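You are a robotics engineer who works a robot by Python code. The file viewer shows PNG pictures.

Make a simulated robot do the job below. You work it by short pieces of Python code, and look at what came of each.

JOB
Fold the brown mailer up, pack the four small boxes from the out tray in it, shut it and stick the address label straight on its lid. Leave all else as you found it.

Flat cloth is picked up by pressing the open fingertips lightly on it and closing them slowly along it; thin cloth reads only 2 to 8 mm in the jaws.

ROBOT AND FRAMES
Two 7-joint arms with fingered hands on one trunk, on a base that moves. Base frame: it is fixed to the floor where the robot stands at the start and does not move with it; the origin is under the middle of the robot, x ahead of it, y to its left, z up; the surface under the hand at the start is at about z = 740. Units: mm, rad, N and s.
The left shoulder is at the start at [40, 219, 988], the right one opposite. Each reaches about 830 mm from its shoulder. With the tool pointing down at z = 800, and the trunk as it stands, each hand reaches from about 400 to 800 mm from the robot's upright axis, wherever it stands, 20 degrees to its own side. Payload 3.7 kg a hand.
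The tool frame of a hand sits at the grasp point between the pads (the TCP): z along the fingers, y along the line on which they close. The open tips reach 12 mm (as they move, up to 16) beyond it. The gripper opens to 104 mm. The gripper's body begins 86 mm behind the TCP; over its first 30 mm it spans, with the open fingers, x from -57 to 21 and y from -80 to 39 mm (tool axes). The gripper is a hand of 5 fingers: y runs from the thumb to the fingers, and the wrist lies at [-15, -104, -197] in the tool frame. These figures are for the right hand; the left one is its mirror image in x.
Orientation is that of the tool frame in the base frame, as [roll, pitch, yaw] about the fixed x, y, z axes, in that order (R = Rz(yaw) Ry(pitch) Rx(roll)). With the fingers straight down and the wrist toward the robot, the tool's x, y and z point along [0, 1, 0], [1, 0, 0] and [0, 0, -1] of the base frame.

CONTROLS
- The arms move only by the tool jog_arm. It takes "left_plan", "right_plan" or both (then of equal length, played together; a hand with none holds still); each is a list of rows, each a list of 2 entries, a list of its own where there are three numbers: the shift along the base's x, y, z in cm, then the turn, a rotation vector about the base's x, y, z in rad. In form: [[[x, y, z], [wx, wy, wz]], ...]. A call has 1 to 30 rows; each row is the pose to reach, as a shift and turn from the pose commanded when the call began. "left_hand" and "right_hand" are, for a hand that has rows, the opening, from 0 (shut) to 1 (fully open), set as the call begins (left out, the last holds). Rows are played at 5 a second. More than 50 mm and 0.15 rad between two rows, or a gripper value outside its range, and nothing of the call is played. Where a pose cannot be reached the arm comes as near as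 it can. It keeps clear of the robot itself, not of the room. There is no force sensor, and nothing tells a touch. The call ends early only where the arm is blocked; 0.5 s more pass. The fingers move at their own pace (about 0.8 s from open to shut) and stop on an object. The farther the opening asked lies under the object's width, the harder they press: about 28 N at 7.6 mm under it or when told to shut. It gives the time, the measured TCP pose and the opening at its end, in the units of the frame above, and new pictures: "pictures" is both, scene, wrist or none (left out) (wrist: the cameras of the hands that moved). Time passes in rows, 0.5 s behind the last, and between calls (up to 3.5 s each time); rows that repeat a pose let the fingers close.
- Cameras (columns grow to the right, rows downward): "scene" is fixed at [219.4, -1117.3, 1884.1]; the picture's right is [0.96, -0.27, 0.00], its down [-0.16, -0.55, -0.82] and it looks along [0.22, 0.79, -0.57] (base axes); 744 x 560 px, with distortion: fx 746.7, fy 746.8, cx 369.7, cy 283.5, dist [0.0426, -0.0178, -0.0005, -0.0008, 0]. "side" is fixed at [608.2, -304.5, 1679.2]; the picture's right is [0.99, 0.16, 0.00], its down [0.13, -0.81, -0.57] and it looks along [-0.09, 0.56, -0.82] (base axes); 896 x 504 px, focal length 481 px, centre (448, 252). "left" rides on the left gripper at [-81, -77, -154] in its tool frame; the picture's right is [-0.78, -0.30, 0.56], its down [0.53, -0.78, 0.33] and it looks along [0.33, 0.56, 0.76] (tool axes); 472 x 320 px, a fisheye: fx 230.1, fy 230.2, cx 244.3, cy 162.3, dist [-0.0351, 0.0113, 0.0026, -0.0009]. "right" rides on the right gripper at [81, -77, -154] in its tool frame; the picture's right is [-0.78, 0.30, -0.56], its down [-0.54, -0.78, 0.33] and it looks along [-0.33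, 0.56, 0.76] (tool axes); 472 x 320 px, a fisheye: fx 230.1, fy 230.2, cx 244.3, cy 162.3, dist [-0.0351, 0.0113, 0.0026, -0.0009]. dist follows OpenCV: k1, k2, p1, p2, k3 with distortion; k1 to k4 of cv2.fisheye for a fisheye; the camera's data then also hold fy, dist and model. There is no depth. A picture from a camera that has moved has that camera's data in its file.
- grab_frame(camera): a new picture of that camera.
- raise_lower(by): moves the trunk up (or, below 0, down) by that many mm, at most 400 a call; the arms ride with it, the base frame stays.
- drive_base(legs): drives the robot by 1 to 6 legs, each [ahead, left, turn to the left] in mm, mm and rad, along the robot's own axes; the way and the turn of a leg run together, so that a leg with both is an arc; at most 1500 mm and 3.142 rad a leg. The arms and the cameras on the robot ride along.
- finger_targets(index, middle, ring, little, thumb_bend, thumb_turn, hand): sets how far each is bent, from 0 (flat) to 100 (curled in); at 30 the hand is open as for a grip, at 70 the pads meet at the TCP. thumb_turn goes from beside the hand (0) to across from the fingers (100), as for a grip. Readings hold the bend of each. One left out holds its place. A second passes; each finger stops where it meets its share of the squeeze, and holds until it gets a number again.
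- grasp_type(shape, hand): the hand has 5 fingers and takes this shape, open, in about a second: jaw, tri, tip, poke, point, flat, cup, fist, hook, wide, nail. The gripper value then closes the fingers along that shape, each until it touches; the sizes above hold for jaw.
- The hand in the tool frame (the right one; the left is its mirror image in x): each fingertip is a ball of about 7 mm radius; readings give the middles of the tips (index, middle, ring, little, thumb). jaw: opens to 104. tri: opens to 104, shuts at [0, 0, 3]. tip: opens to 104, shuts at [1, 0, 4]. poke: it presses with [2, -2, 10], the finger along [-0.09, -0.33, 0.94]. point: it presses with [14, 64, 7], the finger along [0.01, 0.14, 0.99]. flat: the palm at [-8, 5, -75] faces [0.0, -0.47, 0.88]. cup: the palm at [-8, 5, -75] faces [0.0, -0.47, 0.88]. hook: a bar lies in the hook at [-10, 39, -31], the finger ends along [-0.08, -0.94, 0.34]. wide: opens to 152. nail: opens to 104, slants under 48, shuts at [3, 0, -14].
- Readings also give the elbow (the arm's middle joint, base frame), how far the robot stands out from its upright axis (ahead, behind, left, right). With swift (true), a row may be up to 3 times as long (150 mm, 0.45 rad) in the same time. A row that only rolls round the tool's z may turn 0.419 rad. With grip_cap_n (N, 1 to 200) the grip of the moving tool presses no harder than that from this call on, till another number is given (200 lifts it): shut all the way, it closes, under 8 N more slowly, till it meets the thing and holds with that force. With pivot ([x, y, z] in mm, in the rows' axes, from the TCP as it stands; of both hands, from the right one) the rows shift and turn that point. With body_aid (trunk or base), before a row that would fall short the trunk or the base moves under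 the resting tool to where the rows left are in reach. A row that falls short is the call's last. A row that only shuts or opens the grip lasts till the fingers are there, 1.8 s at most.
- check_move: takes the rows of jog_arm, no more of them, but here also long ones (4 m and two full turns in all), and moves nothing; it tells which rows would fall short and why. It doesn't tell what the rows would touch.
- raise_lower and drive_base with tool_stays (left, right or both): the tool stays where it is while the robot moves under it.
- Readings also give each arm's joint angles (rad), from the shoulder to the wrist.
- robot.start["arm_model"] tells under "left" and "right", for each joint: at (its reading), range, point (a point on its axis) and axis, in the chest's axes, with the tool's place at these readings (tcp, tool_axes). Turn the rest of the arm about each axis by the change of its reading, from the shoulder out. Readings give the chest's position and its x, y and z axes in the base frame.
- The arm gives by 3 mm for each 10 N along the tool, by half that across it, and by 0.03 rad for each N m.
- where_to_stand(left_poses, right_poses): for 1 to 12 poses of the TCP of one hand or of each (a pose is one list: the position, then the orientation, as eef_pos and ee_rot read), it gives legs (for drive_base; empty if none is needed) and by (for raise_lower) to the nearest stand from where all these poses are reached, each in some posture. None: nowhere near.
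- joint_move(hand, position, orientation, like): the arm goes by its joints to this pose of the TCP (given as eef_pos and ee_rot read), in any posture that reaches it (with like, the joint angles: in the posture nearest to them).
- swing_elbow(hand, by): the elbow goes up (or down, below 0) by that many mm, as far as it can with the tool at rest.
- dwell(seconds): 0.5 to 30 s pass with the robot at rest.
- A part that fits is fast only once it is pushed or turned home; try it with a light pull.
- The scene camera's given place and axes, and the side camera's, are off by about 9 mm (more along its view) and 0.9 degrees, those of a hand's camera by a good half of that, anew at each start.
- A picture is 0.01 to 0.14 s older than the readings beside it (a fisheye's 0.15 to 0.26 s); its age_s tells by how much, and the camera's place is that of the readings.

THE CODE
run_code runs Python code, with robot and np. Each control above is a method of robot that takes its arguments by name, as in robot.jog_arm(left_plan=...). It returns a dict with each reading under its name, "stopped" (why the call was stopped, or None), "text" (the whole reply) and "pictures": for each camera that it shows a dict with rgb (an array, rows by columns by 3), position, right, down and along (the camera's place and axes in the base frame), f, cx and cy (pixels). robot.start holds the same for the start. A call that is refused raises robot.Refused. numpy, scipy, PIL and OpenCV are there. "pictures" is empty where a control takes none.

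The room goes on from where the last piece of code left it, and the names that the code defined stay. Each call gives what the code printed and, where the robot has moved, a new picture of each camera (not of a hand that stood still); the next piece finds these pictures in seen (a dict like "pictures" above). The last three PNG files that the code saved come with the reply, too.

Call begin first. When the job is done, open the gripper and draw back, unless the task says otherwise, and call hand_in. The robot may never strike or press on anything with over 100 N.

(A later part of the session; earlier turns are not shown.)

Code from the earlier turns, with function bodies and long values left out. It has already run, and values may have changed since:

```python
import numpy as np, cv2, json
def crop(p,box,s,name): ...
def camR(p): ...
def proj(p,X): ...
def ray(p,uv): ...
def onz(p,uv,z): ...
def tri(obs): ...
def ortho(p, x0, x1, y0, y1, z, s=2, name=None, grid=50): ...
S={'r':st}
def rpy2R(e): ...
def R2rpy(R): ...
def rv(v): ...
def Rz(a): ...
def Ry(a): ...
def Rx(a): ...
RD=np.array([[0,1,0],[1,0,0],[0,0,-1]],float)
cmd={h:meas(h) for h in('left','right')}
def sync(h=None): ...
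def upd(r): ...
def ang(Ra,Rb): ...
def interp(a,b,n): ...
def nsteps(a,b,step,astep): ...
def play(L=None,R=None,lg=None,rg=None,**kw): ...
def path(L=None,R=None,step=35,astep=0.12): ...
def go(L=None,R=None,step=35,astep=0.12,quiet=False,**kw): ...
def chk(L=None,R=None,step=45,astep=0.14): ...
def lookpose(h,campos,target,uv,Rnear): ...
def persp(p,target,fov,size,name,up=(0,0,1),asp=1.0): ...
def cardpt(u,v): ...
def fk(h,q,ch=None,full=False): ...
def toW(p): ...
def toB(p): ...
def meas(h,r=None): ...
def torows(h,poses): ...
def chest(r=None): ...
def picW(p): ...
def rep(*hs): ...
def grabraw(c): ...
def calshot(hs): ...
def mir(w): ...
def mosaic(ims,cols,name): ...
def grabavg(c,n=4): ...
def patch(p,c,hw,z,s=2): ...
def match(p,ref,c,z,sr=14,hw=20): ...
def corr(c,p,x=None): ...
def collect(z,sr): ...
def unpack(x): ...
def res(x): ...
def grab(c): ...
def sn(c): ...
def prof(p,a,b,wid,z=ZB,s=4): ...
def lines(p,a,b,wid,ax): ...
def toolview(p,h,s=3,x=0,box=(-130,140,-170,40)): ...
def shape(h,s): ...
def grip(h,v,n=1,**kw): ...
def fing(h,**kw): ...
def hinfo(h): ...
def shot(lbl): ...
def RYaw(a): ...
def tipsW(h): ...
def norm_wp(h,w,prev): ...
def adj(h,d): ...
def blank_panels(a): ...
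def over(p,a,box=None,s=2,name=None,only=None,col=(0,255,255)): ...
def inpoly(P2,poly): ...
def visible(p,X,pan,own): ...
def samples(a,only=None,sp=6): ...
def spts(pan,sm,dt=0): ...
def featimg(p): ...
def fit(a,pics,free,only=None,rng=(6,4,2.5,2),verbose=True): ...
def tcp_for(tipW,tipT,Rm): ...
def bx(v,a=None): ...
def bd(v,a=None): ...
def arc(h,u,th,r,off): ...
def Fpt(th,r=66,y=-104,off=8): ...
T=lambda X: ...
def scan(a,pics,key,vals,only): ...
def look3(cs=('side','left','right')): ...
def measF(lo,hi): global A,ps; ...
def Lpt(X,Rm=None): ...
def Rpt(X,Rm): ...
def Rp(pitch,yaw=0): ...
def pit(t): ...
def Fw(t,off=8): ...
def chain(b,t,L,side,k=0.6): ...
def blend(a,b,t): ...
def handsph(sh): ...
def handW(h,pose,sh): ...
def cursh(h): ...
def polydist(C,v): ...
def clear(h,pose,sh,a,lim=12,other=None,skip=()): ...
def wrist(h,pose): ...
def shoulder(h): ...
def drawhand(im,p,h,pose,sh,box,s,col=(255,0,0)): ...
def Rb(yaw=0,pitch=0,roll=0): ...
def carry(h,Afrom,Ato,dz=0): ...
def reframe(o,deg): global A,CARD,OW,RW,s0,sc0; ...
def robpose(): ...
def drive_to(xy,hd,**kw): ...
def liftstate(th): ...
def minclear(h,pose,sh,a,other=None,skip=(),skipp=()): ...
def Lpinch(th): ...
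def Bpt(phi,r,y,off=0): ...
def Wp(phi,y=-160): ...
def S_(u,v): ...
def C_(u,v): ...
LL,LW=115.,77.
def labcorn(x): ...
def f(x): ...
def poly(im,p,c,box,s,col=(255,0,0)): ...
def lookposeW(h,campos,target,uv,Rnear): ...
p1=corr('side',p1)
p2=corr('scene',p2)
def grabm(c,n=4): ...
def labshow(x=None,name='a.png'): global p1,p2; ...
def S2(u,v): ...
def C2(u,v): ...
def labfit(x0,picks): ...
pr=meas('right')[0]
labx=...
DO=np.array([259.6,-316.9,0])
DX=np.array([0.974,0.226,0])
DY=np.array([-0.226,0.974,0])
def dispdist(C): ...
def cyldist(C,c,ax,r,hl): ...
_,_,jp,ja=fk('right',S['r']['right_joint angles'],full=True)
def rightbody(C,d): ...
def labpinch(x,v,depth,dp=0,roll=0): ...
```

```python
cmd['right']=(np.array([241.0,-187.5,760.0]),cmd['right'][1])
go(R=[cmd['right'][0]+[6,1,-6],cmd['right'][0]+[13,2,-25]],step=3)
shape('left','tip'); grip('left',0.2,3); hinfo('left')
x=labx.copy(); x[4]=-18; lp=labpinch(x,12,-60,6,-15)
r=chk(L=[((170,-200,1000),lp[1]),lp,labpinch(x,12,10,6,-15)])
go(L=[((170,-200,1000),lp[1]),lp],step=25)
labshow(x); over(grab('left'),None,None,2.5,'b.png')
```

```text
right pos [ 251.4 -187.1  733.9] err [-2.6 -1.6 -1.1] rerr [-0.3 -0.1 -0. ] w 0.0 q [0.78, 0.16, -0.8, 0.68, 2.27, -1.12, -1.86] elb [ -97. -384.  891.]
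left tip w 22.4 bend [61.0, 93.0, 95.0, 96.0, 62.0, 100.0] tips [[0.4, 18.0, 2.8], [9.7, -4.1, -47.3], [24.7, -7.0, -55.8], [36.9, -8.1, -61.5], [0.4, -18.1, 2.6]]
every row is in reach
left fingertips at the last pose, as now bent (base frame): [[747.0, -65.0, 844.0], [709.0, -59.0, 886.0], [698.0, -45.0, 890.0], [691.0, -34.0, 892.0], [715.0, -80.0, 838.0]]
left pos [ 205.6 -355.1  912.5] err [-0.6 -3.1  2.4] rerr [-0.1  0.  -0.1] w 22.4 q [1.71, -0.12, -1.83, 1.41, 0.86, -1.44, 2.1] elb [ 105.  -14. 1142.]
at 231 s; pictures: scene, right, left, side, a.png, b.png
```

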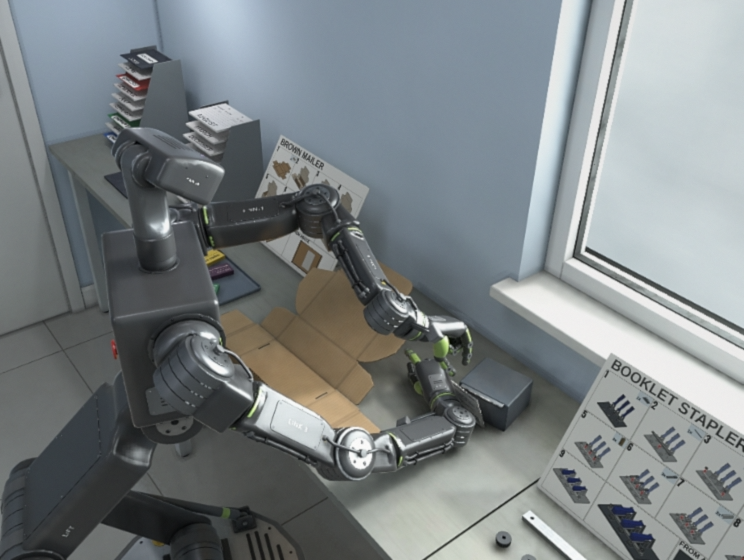

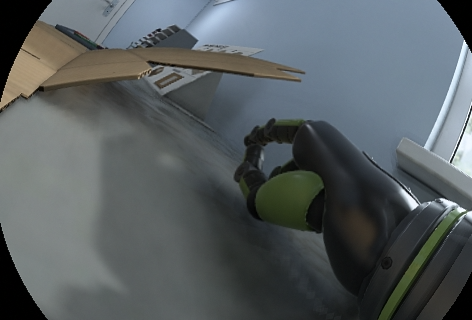

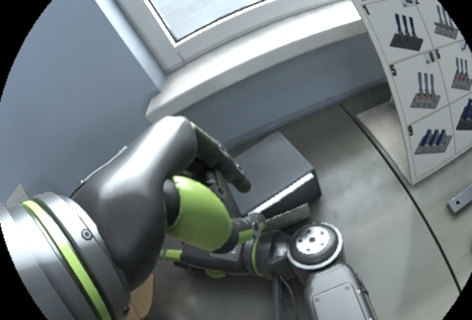

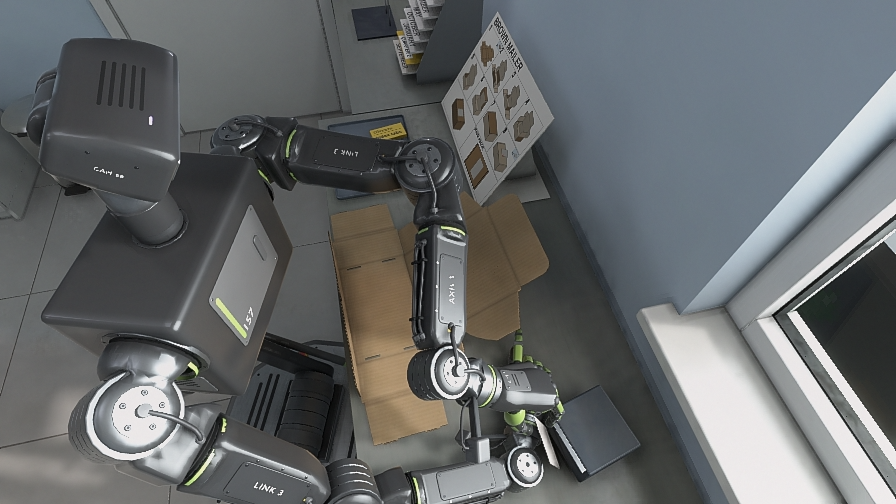

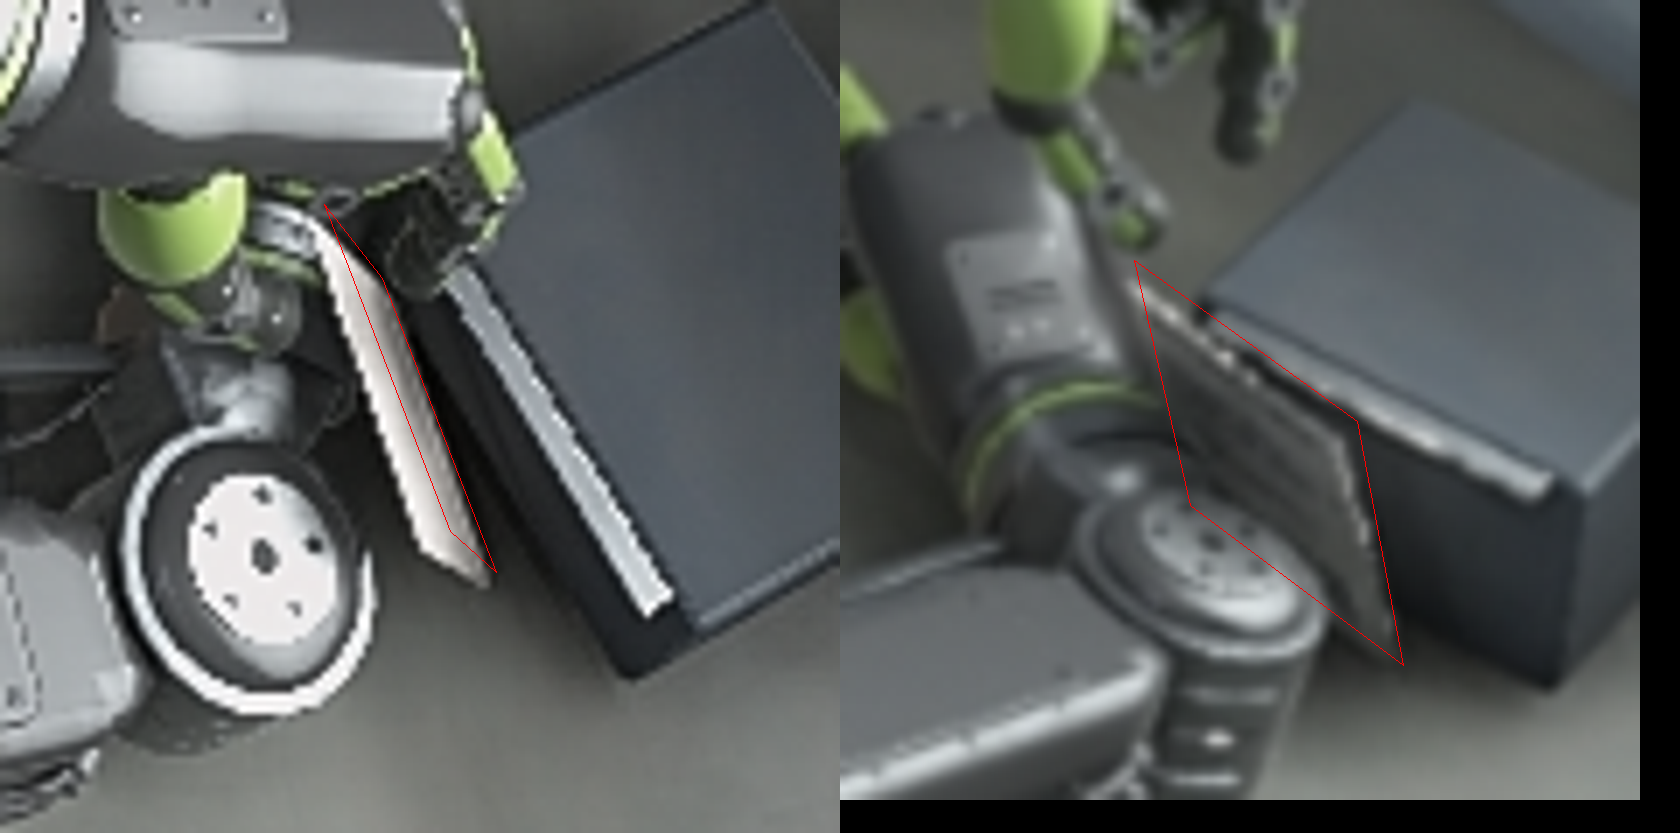

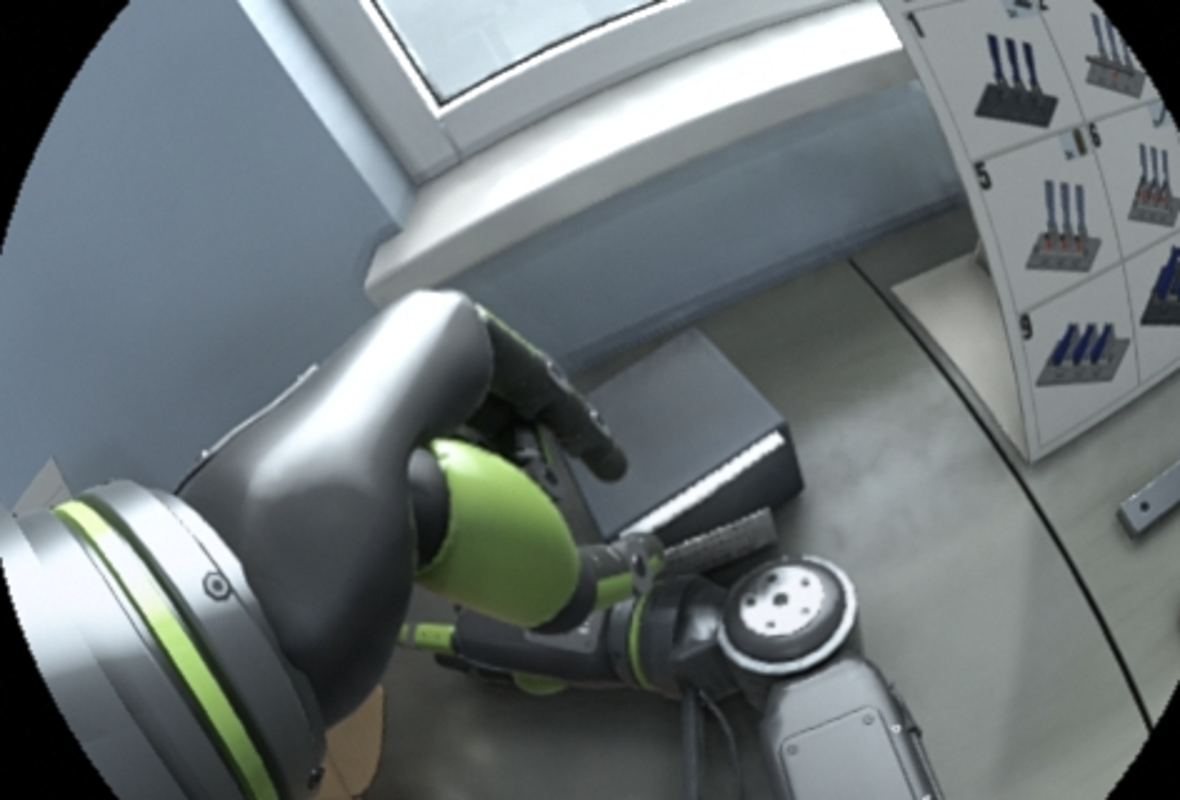

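```python
adj('left',(-0.4,-2,1.5))
pl=grab('left')
labx=labfit(labx,[(p1,1,S2(490,590),1),(p1,2,S2(420,552),1),(p1,3,S2(303,218),0.5),(p2,1,C2(1390,652),0.5),(p2,2,C2(1342,442),1),(p2,3,C2(1122,282),0.7),(pl,2,(769/2.5-.5,510/2.5-.5),1),(pl,1,(776/2.5-.5,541/2.5-.5),0.5)])
lp=labpinch(labx,10,10,8,-15); lp=(lp[0]+[3,0,1],lp[1])
_,_,jp,ja=fk('right',S['r']['right_joint angles'],full=True)
C,R_,N=handW('left',lp,cursh('left')); e=rightbody(C,np.zeros(3))-R_; print(N[e.argmin()],e.min(),lp[0])
l1=labpinch(labx,10,-18,8,-15); go(L=[(l1[0]+[3,0,1],l1[1])],step=10)
im=poly(over(grab('left'),None,None,2.5),grab('left'),labcorn(labx),(0,0),2.5); im.save('b.png'); labshow(labx)
```

```text
[ 259.4 -363.   740.1    2.1  -20.4    0.1] [-0.  -0.6  0.1 -0.7 -0.1 -0.   0.8  1.5 -0.3 -0.1 -0.1 -0.3  0.7 -0.2  0.2 -0.2  0. ]
[[ 257.9 -324.5  740.2]
 [ 260.8 -401.4  740. ]
 [ 220.9 -403.1  847.8]
 [ 217.9 -326.2  848. ]]
th3 9.061274353929992 [ 224.7 -353.6  842.9]
left pos [ 214.7 -355.7  868. ] err [-0.3 -1.7 -1.1] rerr [ 0.2  0.1 -0.1] w 22.4 q [1.51, -0.09, -1.76, 1.37, 0.65, -1.45, 2.04] elb [ 111.   -8. 1084.]
at 233 s; pictures: scene, left, side, b.png, a.png
```

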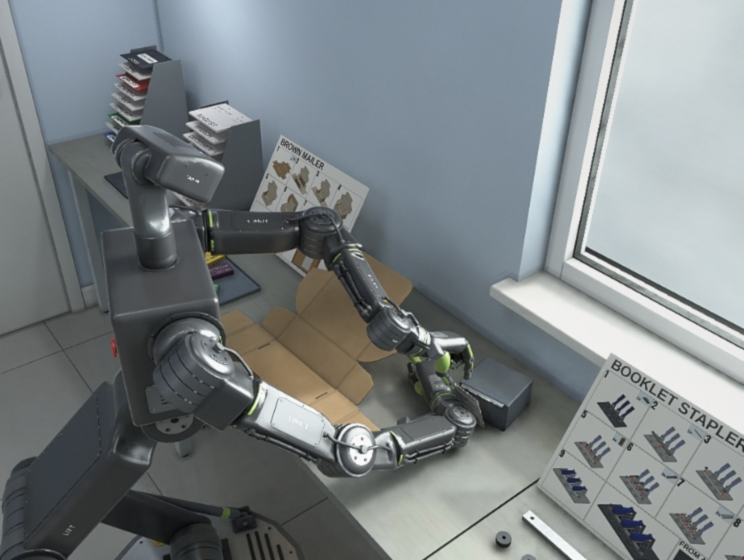

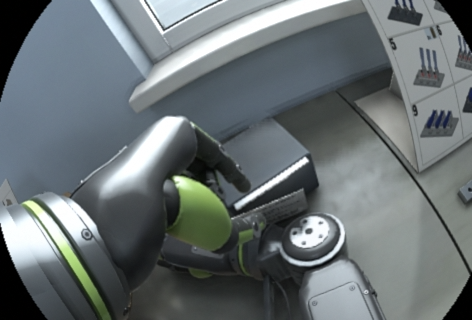

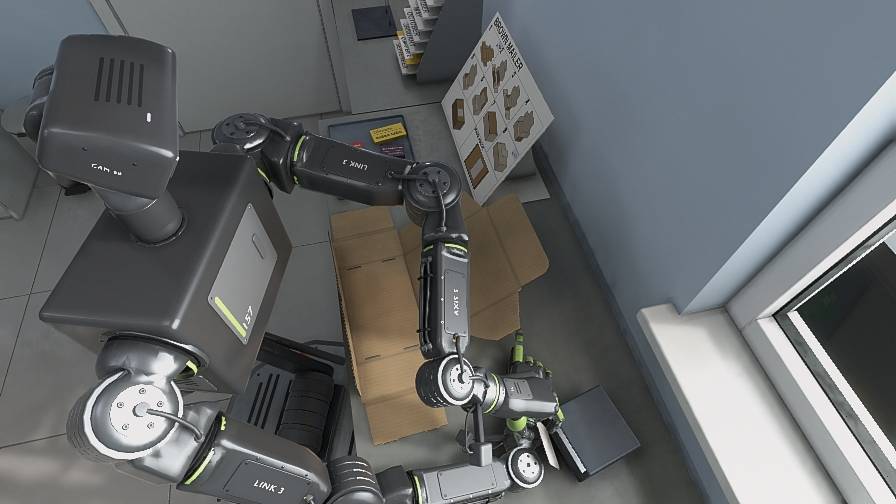

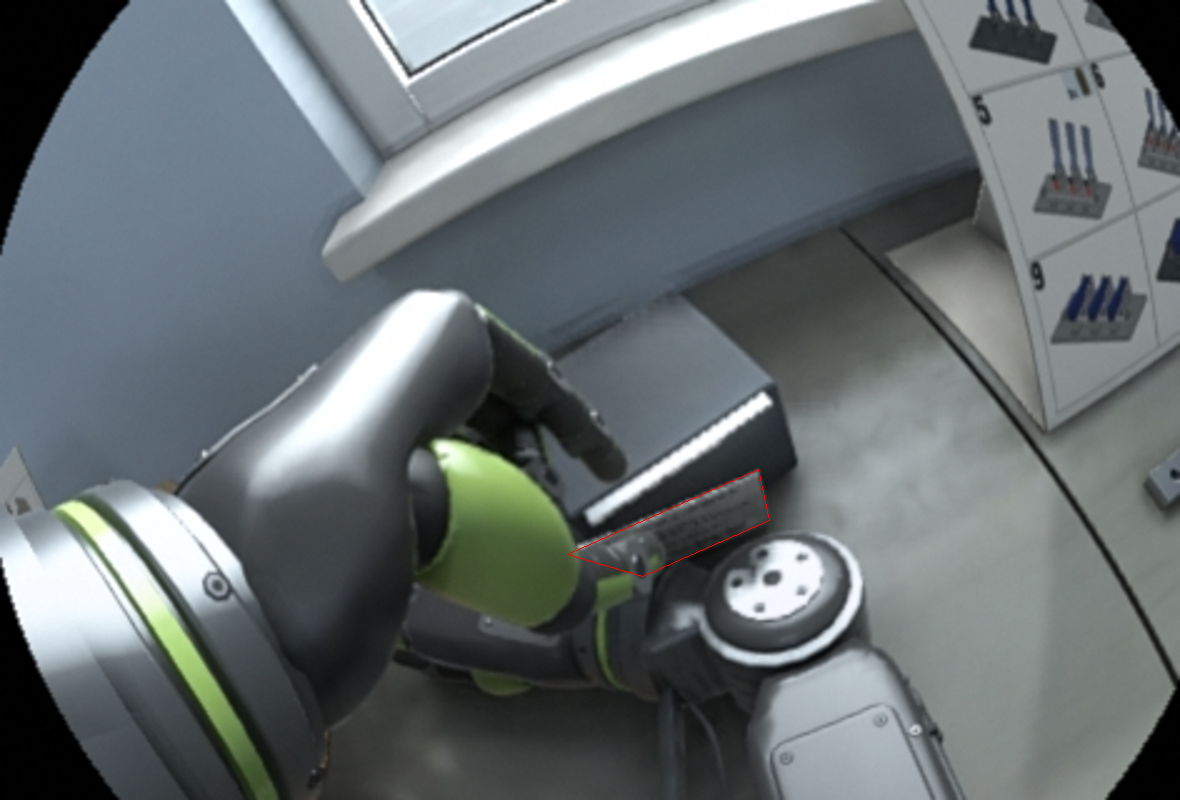

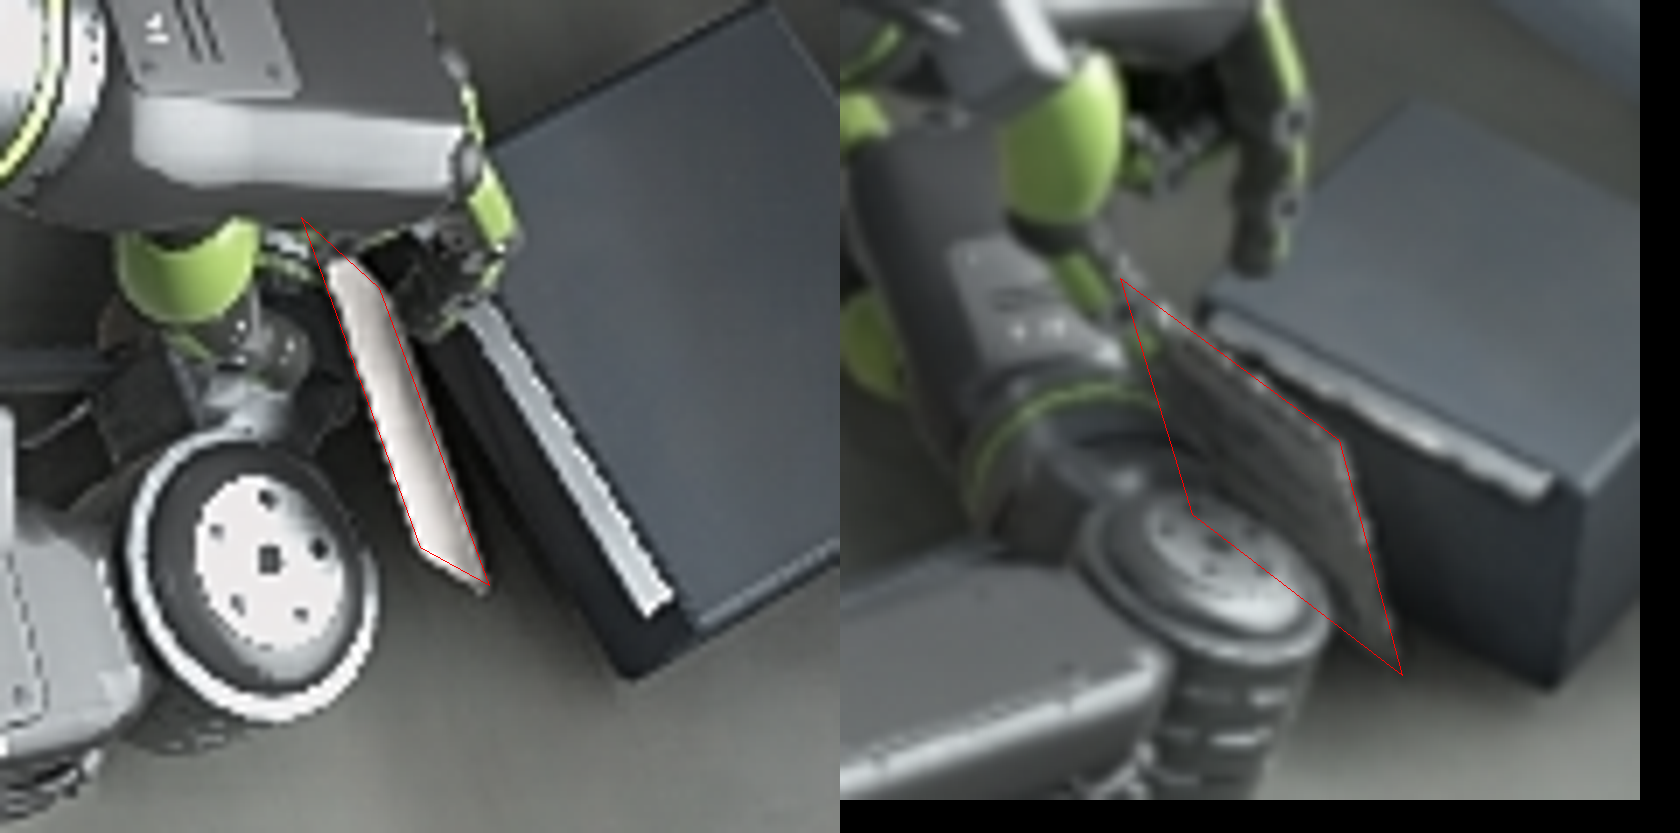

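```python
l1=labpinch(labx,10,12,8,-15); go(L=[(l1[0]+[3,0,1],l1[1])],step=6)
grip('left',0.0,8,grip_cap_n=6); hinfo('left'); rep()
pl=grab('left'); poly(over(pl,None,None,2.5),pl,labcorn(labx),(0,0),2.5).save('b.png'); labshow(labx)
```

```text
left pos [ 224.5 -353.9  839.5] err [-1.  -0.3 -1.5] rerr [ 0.2  0.2 -0. ] w 22.4 q [1.37, -0.08, -1.66, 1.31, 0.49, -1.44, 1.96] elb [ 108.    0. 1041.]
left tip w 0.0 bend [70.0, 100.0, 100.0, 100.0, 71.0, 100.0] tips [[-1.0, 5.6, 3.7], [9.6, -1.9, -57.8], [25.2, -6.1, -65.0], [37.5, -6.0, -69.7], [-0.1, -5.9, 2.4]]
left pos [ 224.2 -354.   839.8] err [-1.2 -0.4 -1.2] rerr [ 0.1  0.1 -0.2] w 0.0 q [1.37, -0.08, -1.66, 1.32, 0.49, -1.45, 1.96] elb [ 108.    0. 1041.]
right pos [ 254.1 -188.8  735.1] err [ 0.1 -3.3  0.1] rerr [-0.2 -0.2 -0.1] w 0.0 q [0.78, 0.16, -0.81, 0.67, 2.28, -1.12, -1.87] elb [ -98. -383.  892.]
at 237 s; pictures: scene, left, side, b.png, a.png
```

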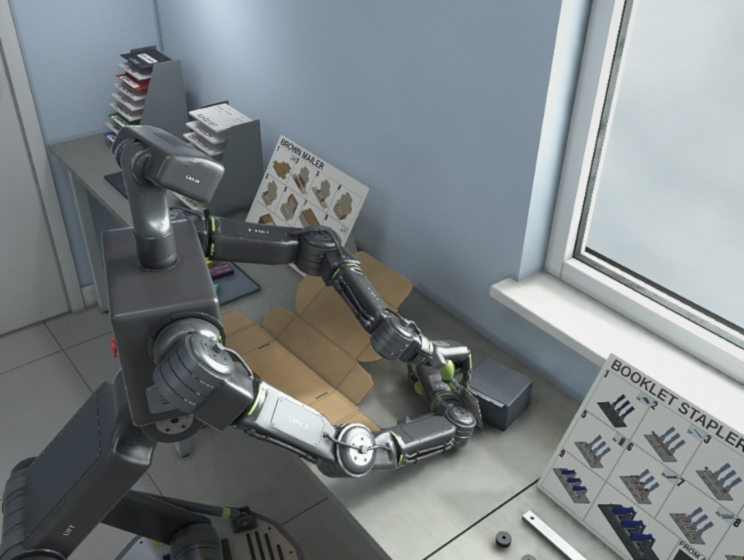

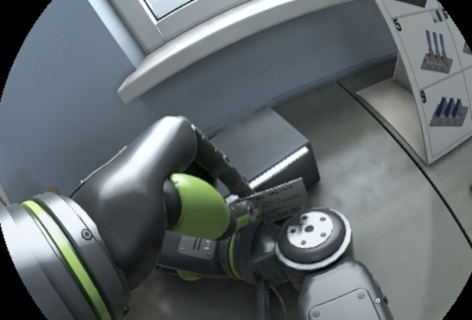

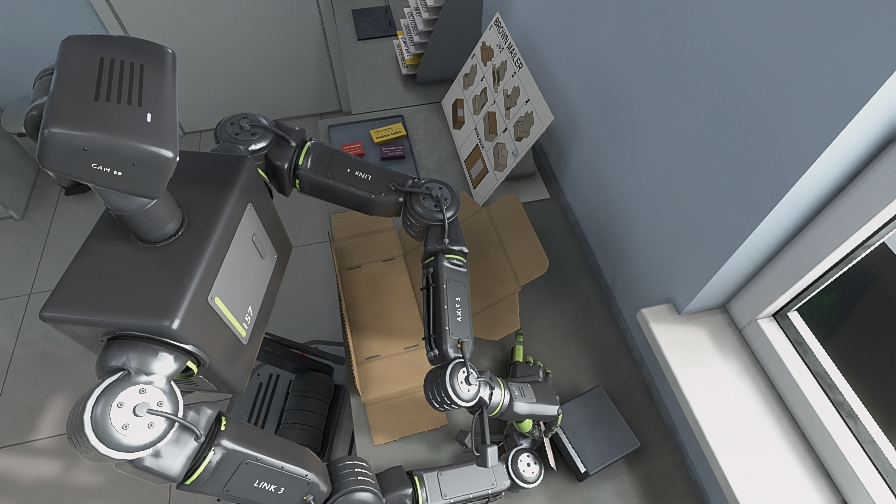

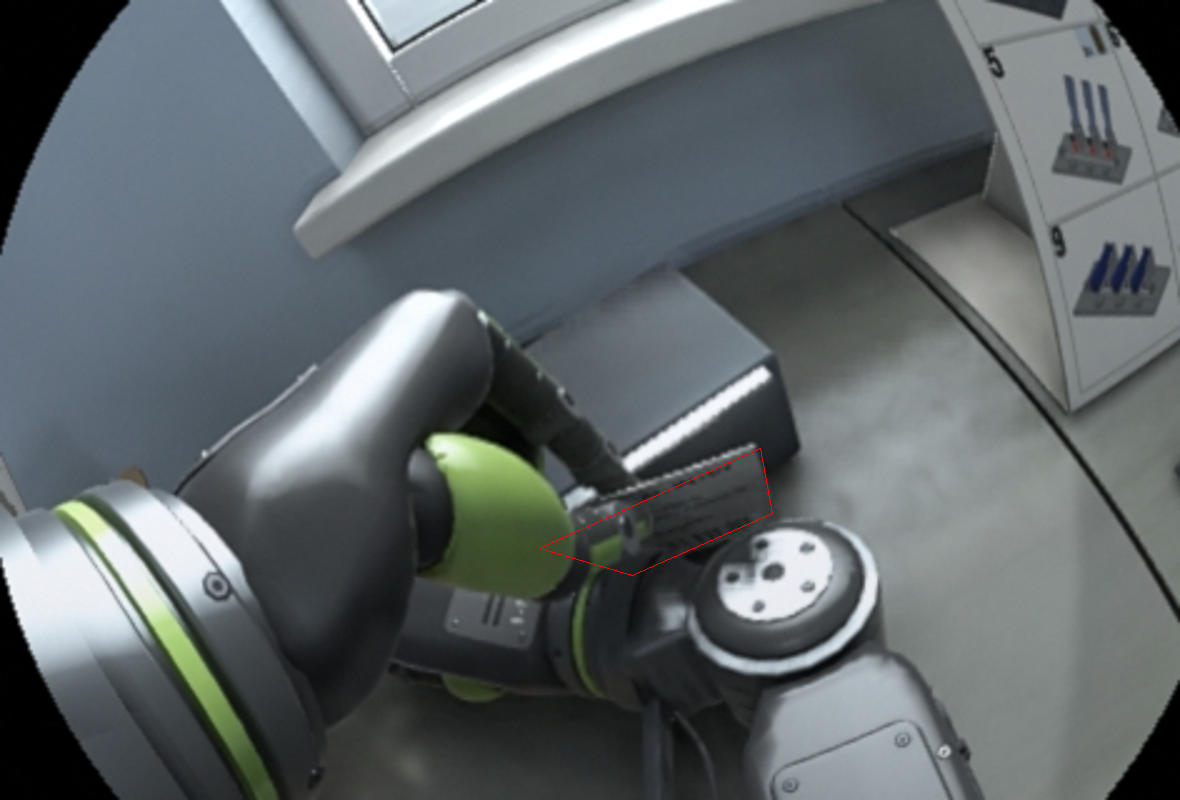

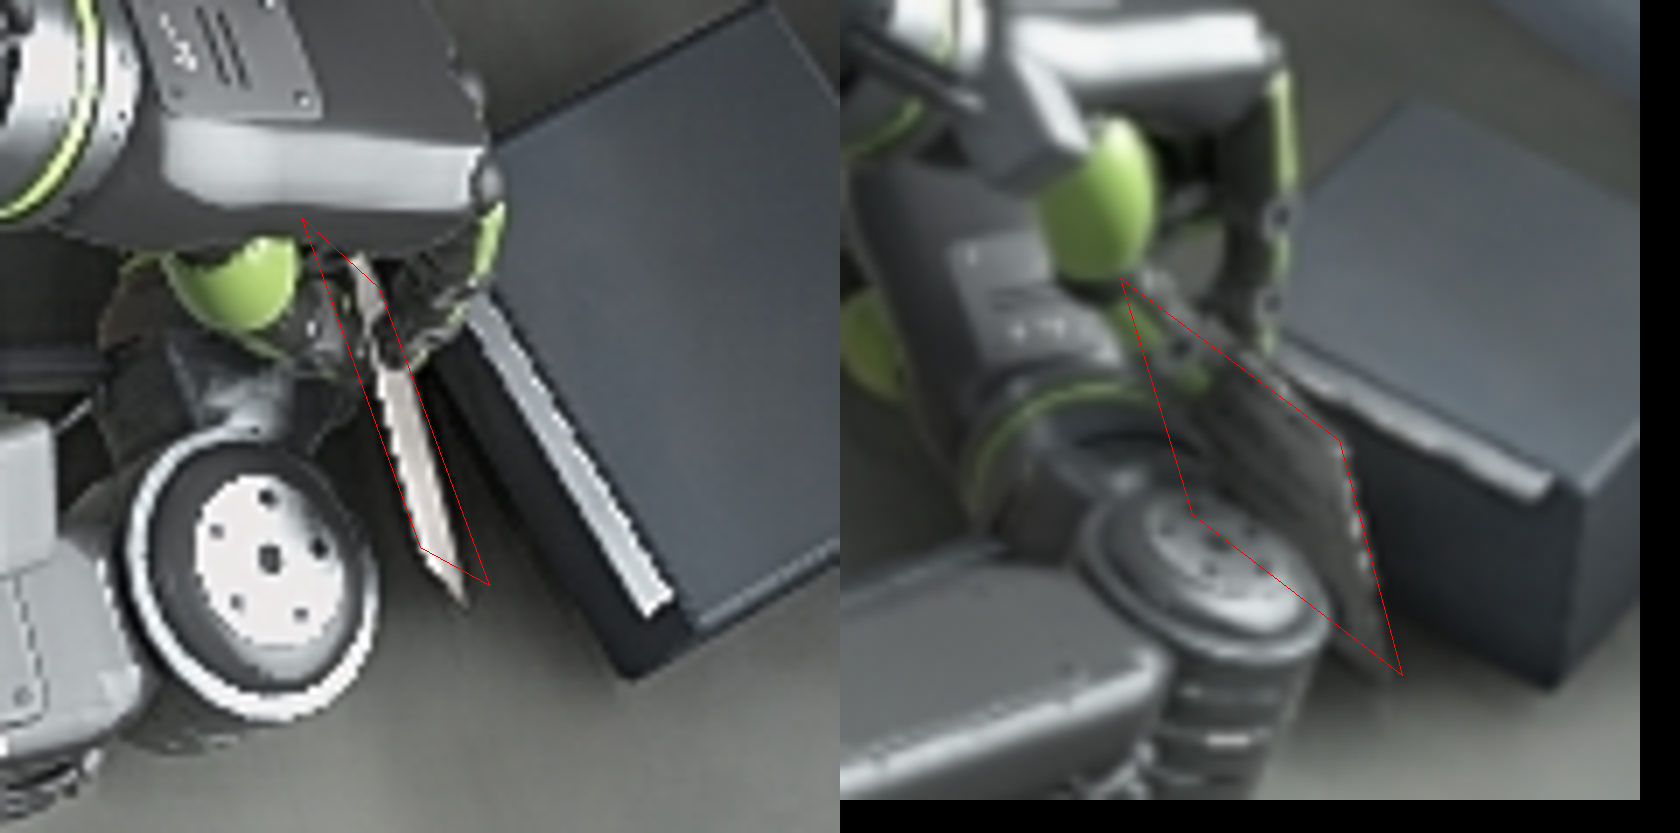

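```python
adj('right',(0,-2,0)); p0=cmd['right'][0].copy()
go(R=[p0+[-25,-3,3],p0+[-55,-50,12]],step=8)
go(L=[cmd['left'][0]+[-8,0,25],cmd['left'][0]+[-25,10,130]],step=10); hinfo('left')
pl=grab('left'); over(pl,None,None,2.5,'b.png'); labshow()
```

```text
right pos [ 200.3 -236.7  748. ] err [1.3 0.8 1. ] rerr [-0.2 -0.2 -0.1] w 0.0 q [0.65, 0.4, -0.8, 1.03, 2.3, -1.08, -1.76] elb [-160. -445.  879.]
left pos [ 199.6 -344.4  971.4] err [-0.8 -0.7  0.4] rerr [ 0.1  0.1 -0.1] w 0.0 q [1.54, -0.05, -1.45, 1.49, 0.63, -1.69, 1.84] elb [ 119.    0. 1097.]
left tip w 0.0 bend [70.0, 100.0, 100.0, 100.0, 70.0, 100.0] tips [[-1.0, 5.6, 3.7], [9.6, -1.9, -57.8], [24.9, -4.5, -65.8], [37.5, -6.0, -69.7], [-0.8, -4.5, 3.1]]
at 244 s; pictures: scene, right, left, side, b.png, a.png
```

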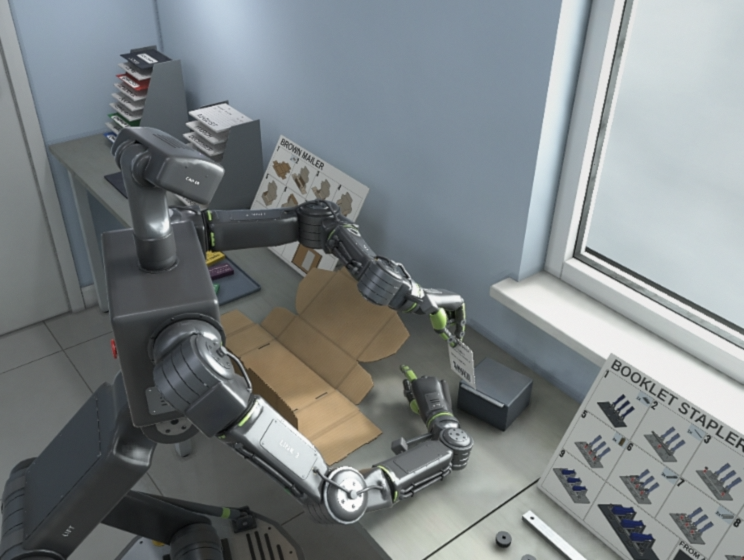

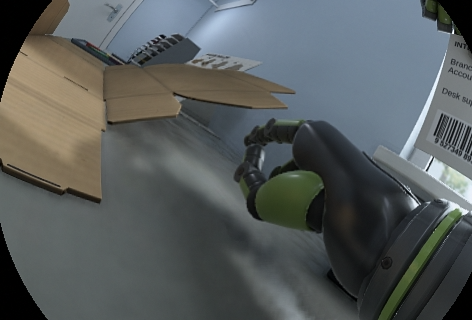

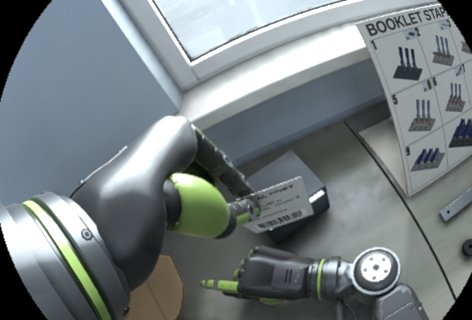

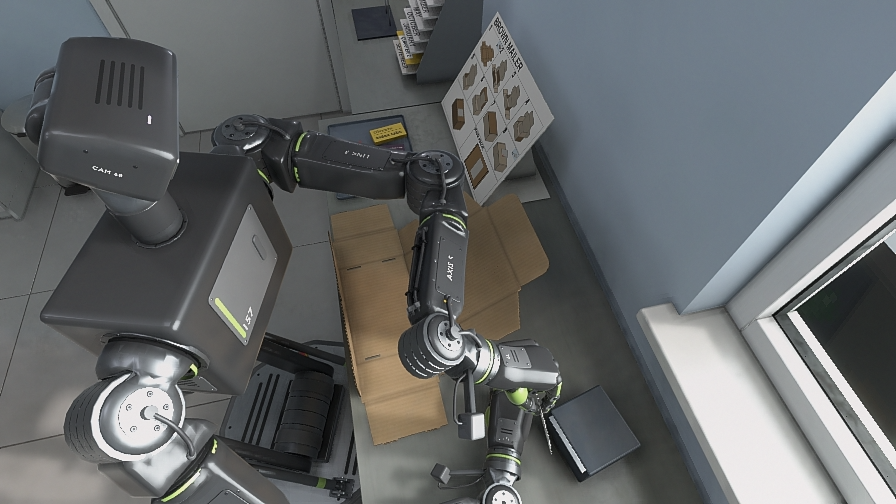

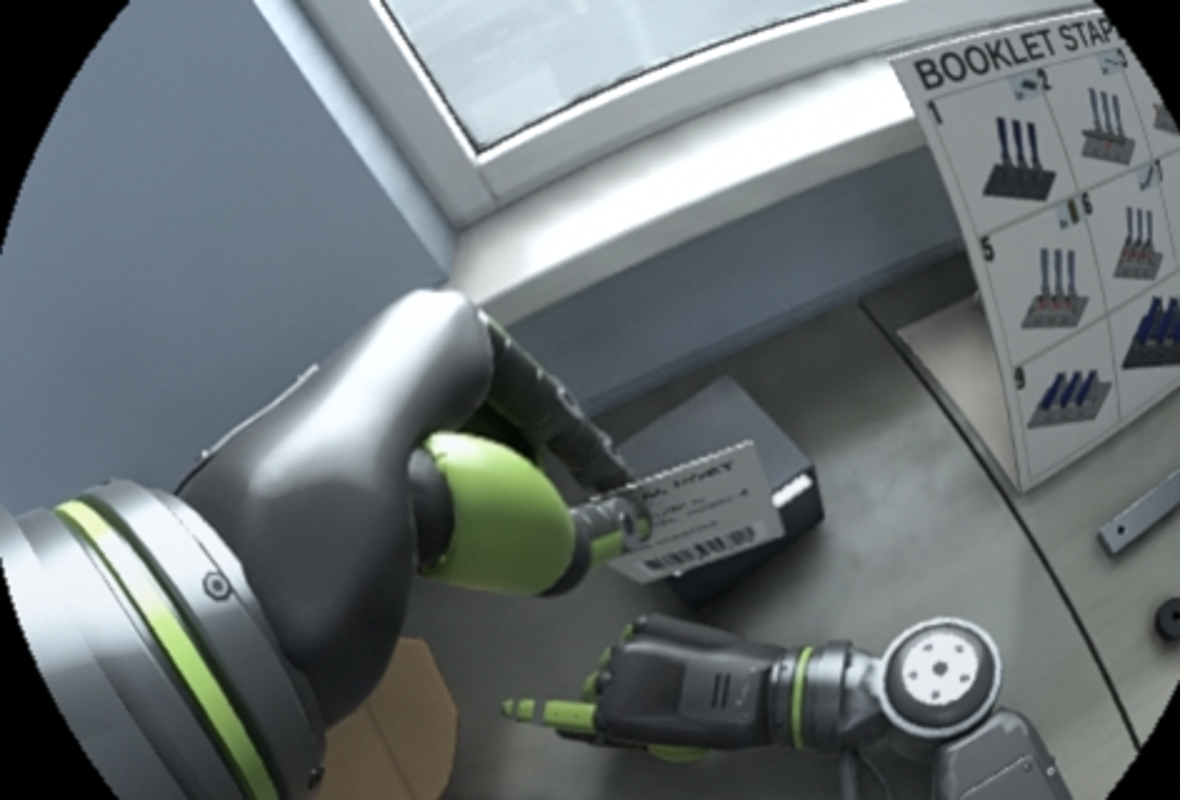

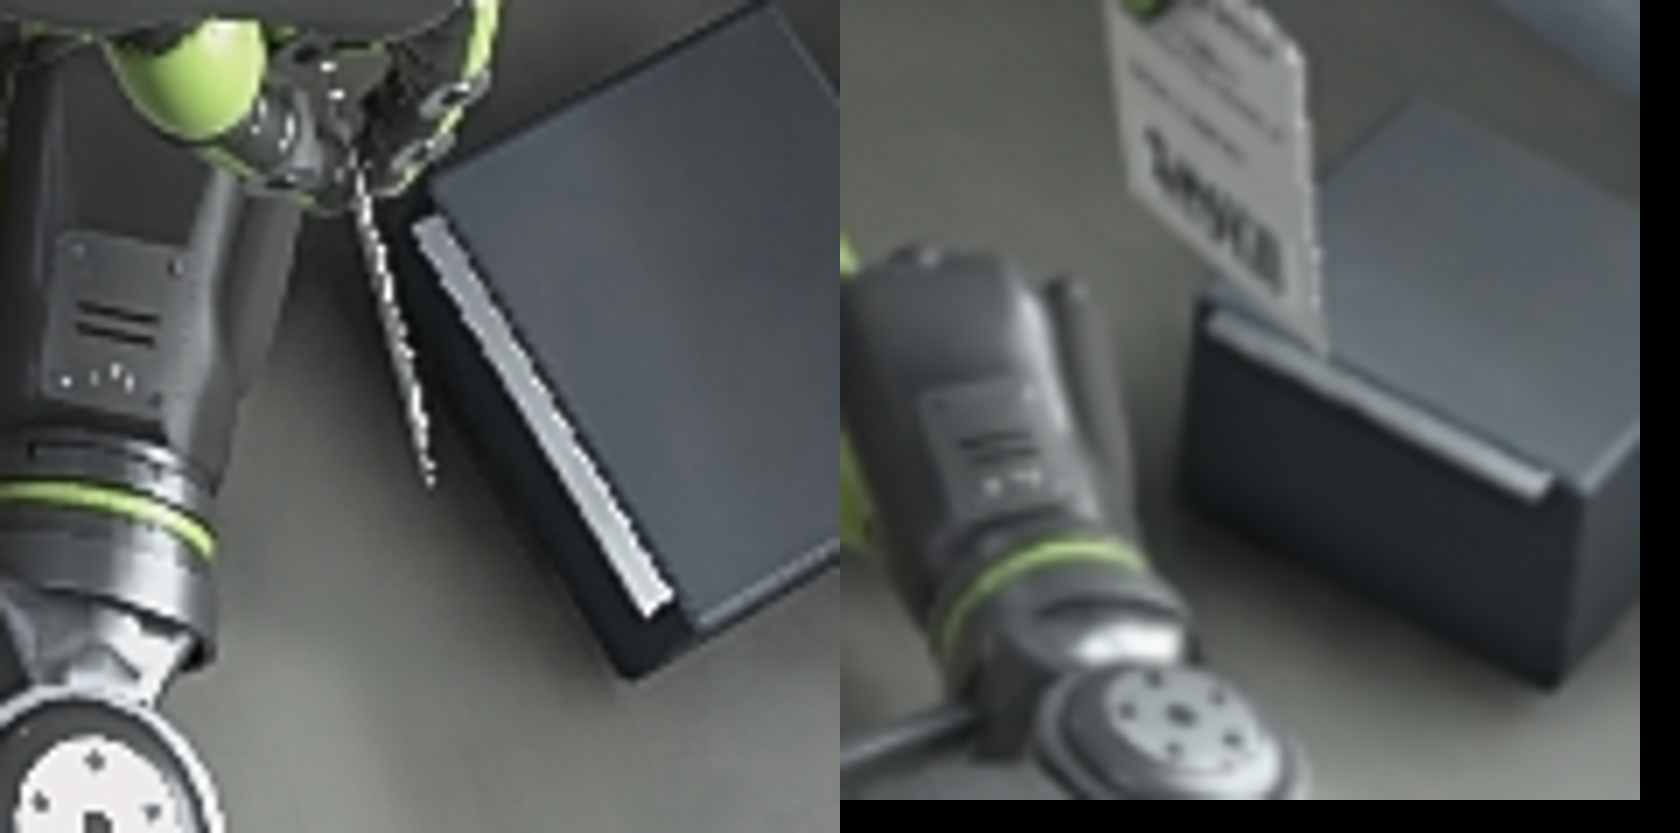

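```python
grip('left',0.0,2,grip_cap_n=12)
pl=grab('left'); labshow()
x0=labx.copy(); x0[:3]+=[-35,10,130]; x0[4]=-13
labx=labfit(x0,[(p2,1,C2(1325,355),1),(p2,0,C2(1130,188),1),(p2,2,C2(1303,52),1),(p1,2,S2(432,490),0.3),(pl,2,(751/2.5-.5,440/2.5-.5),1),(pl,1,(786/2.5-.5,535/2.5-.5),1),(pl,0,(640/2.5-.5,586/2.5-.5),1)])
def labpose(x): return x[:3].copy(),Rz(x[3])@Ry(x[4])@Rx(x[5])
def rel(a,b): return a[1].T@(b[0]-a[0]),a[1].T@b[1]
def comp(a,r): return a[0]+a[1]@r[0],a[1]@r[1]
def inv(a): return -a[1].T@a[0],a[1].T
LrelL=rel(meas('left'),labpose(labx)); print(LrelL[0],np.round(LrelL[1],2).tolist())
RrelLab=(np.array([0,0,13-3.5]),np.array([[0,-1,0],[1,0,0],[0,0,1.]]))
def HO(c,psi,hd=-18,el=0):
    Rh=Rz(hd)@Rx(el); n=Rh@np.array([-np.sin(np.radians(psi)),0,np.cos(np.radians(psi))]); zl=Rh@np.array([0,1.,0]); Rl=np.c_[-n,np.cross(zl,-n),zl]
    return (np.array(c,float)-zl*57.5,Rl)
for psi in(20,45):
    lab=HO((150,-190,1030),psi); lp=comp(lab,inv(LrelL)); rp=comp(lab,RrelLab)
    print(psi,lp[0],wrist('left',lp),rp[0],wrist('right',rp),np.linalg.det(rp[1]))
    r=chk(L=[lp]); r=chk(R=[((100,-400,900),cmd['right'][1]),(rp[0]-rp[1][:,2]*60,rp[1]),rp])
```

```text
[ 225.2 -354.8  865.6   -3.1  -11.9    0.4] [-0.   1.  -0.5  0.5 -0.6 -0.3 -0.6 -4.3  1.  -0.4 -0.7 -0.1  0.1 -0.4  0. ]
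[[ 227.2 -316.4  865.9]
 [ 223.2 -393.3  865.4]
 [ 199.5 -392.8  977.9]
 [ 203.5 -315.9  978.4]]
[ 16.6   2.1 107.9] [[-0.08, 0.97, -0.24], [1.0, 0.09, 0.01], [0.03, -0.24, -0.97]]
20 [ 155.6 -138.  1030.1] [ 129.6   66.5 1115.8] [ 135.2 -235.7 1030. ] [ 121.5 -438.4  937.4] 1.0000000000000002
every row is in reach
left fingertips at the last pose, as now bent (base frame): [[590.0, 101.0, 1034.0], [556.0, 153.0, 1026.0], [538.0, 154.0, 1023.0], [526.0, 154.0, 1022.0], [581.0, 100.0, 1026.0]]
right hand would fall short: row 2, 3 (row 2: the arm would meet the other arm; short by 26.0 mm and 0.122 rad; the last pose is in reach with the trunk moved by 50.0 mm; with body_aid the robot looks for a place from which the rows are in reach)
right fingertips at the last pose, as now bent (base frame): [[566.0, 0.0, 1083.0], [616.0, -55.0, 1027.0], [631.0, -59.0, 1029.0], [643.0, -62.0, 1033.0], [575.0, -26.0, 1053.0]]
45 [ 156.5 -138.3 1025.6] [ 103.9   74.9 1066. ] [ 135.2 -235.7 1030. ] [ 154.3 -449.   967.1] 1.0000000000000002
every row is in reach
left fingertips at the last pose, as now bent (base frame): [[588.0, 101.0, 1032.0], [560.0, 153.0, 1012.0], [546.0, 155.0, 1002.0], [535.0, 155.0, 996.0], [584.0, 100.0, 1021.0]]
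every row is in reach
right fingertips at the last pose, as now bent (base frame): [[547.0, -1.0, 1064.0], [616.0, -55.0, 1032.0], [629.0, -59.0, 1041.0], [638.0, -62.0, 1049.0], [568.0, -27.0, 1039.0]]
at 245 s; pictures: scene, side, a.png
```

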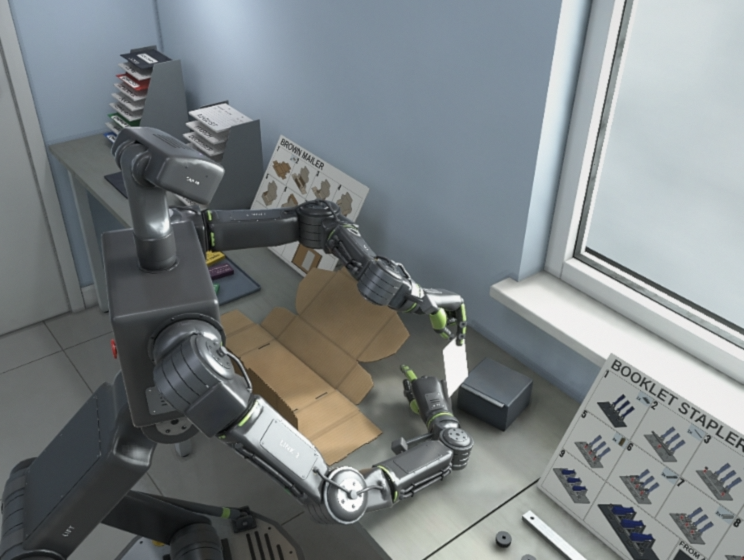

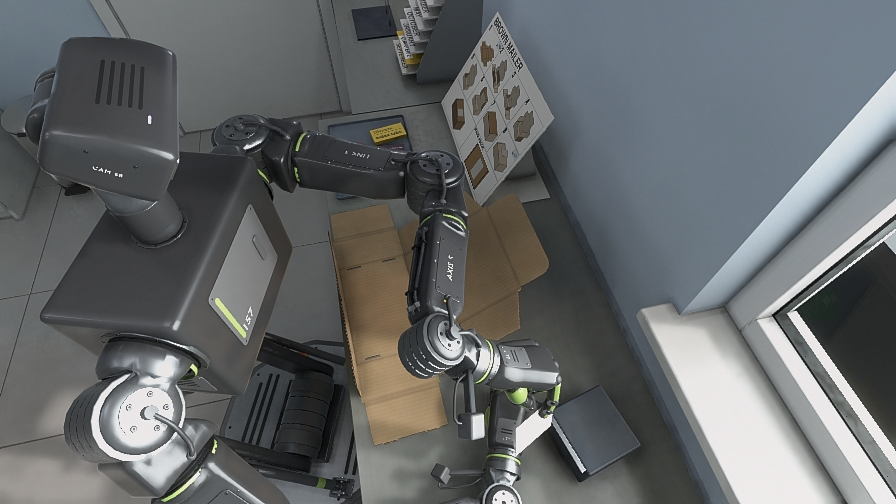

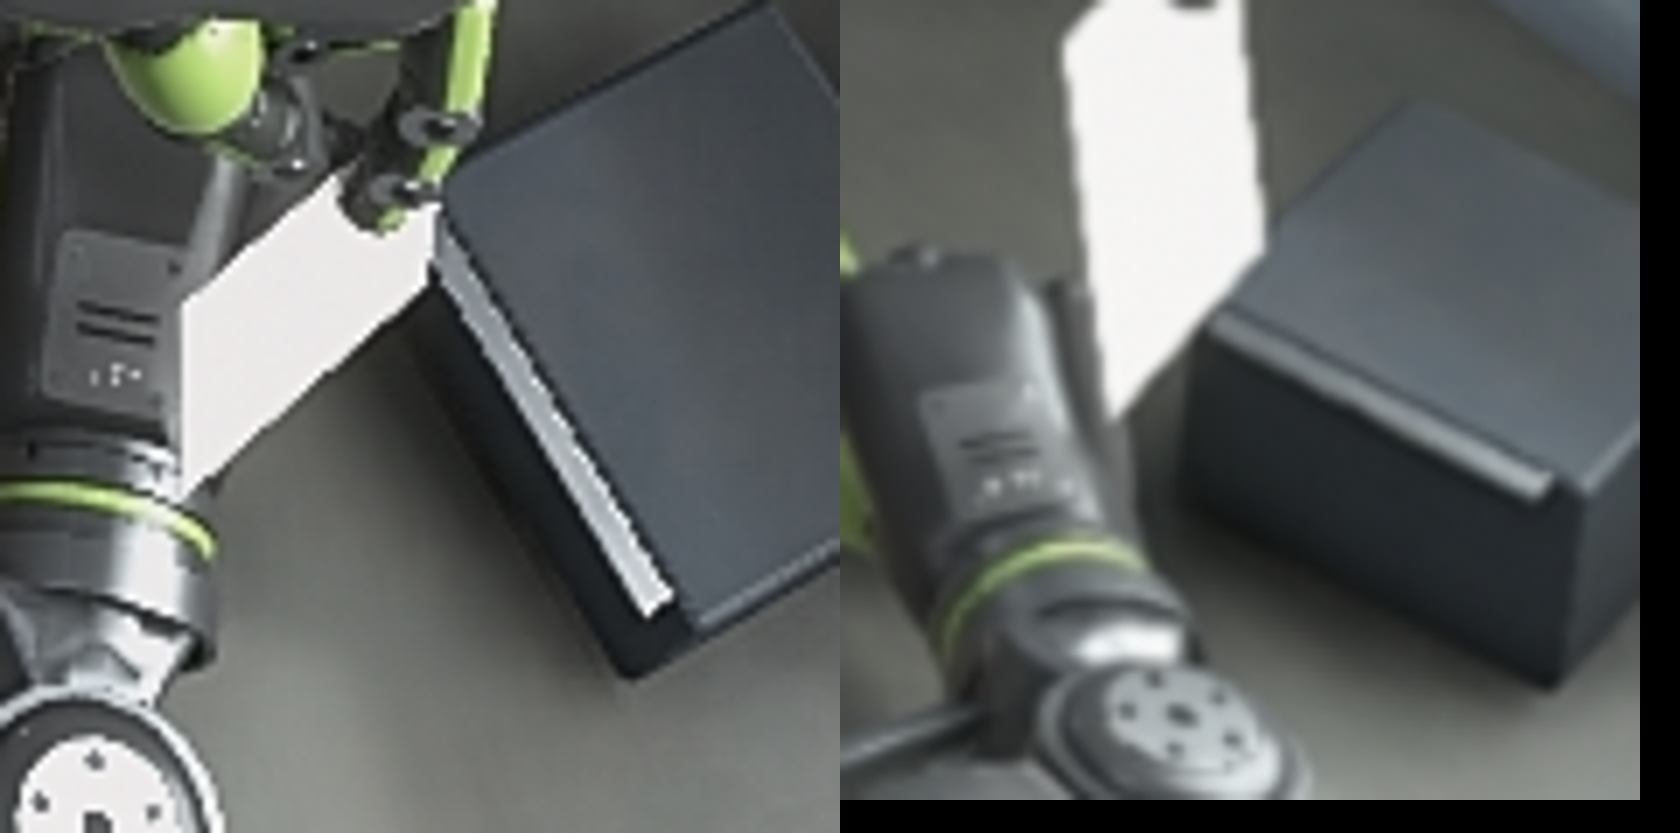

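```python
upd(robot.dwell(seconds=1)); hinfo('left')
pl=grabm('left',2); pr_=grabm('right',2); p1=grabm('side',3); p2=grabm('scene',3)
over(pl,None,(120,90,400,290),5,'a.png'); mosaic([over(p1,None,(490,360,600,470),8),over(p2,None,(410,300,510,410),8)],2,'b.png'); over(pr_,None,(320,0,472,200),5,'c.png')
```

```text
left tip w 0.0 bend [74.0, 100.0, 100.0, 100.0, 73.0, 100.0] tips [[-3.4, -5.0, -0.8], [8.8, -1.8, -59.0], [24.9, -4.5, -65.8], [37.5, -6.0, -69.7], [7.2, 2.8, -0.6]]
at 246 s; pictures: scene, side, a.png, b.png, c.png
```

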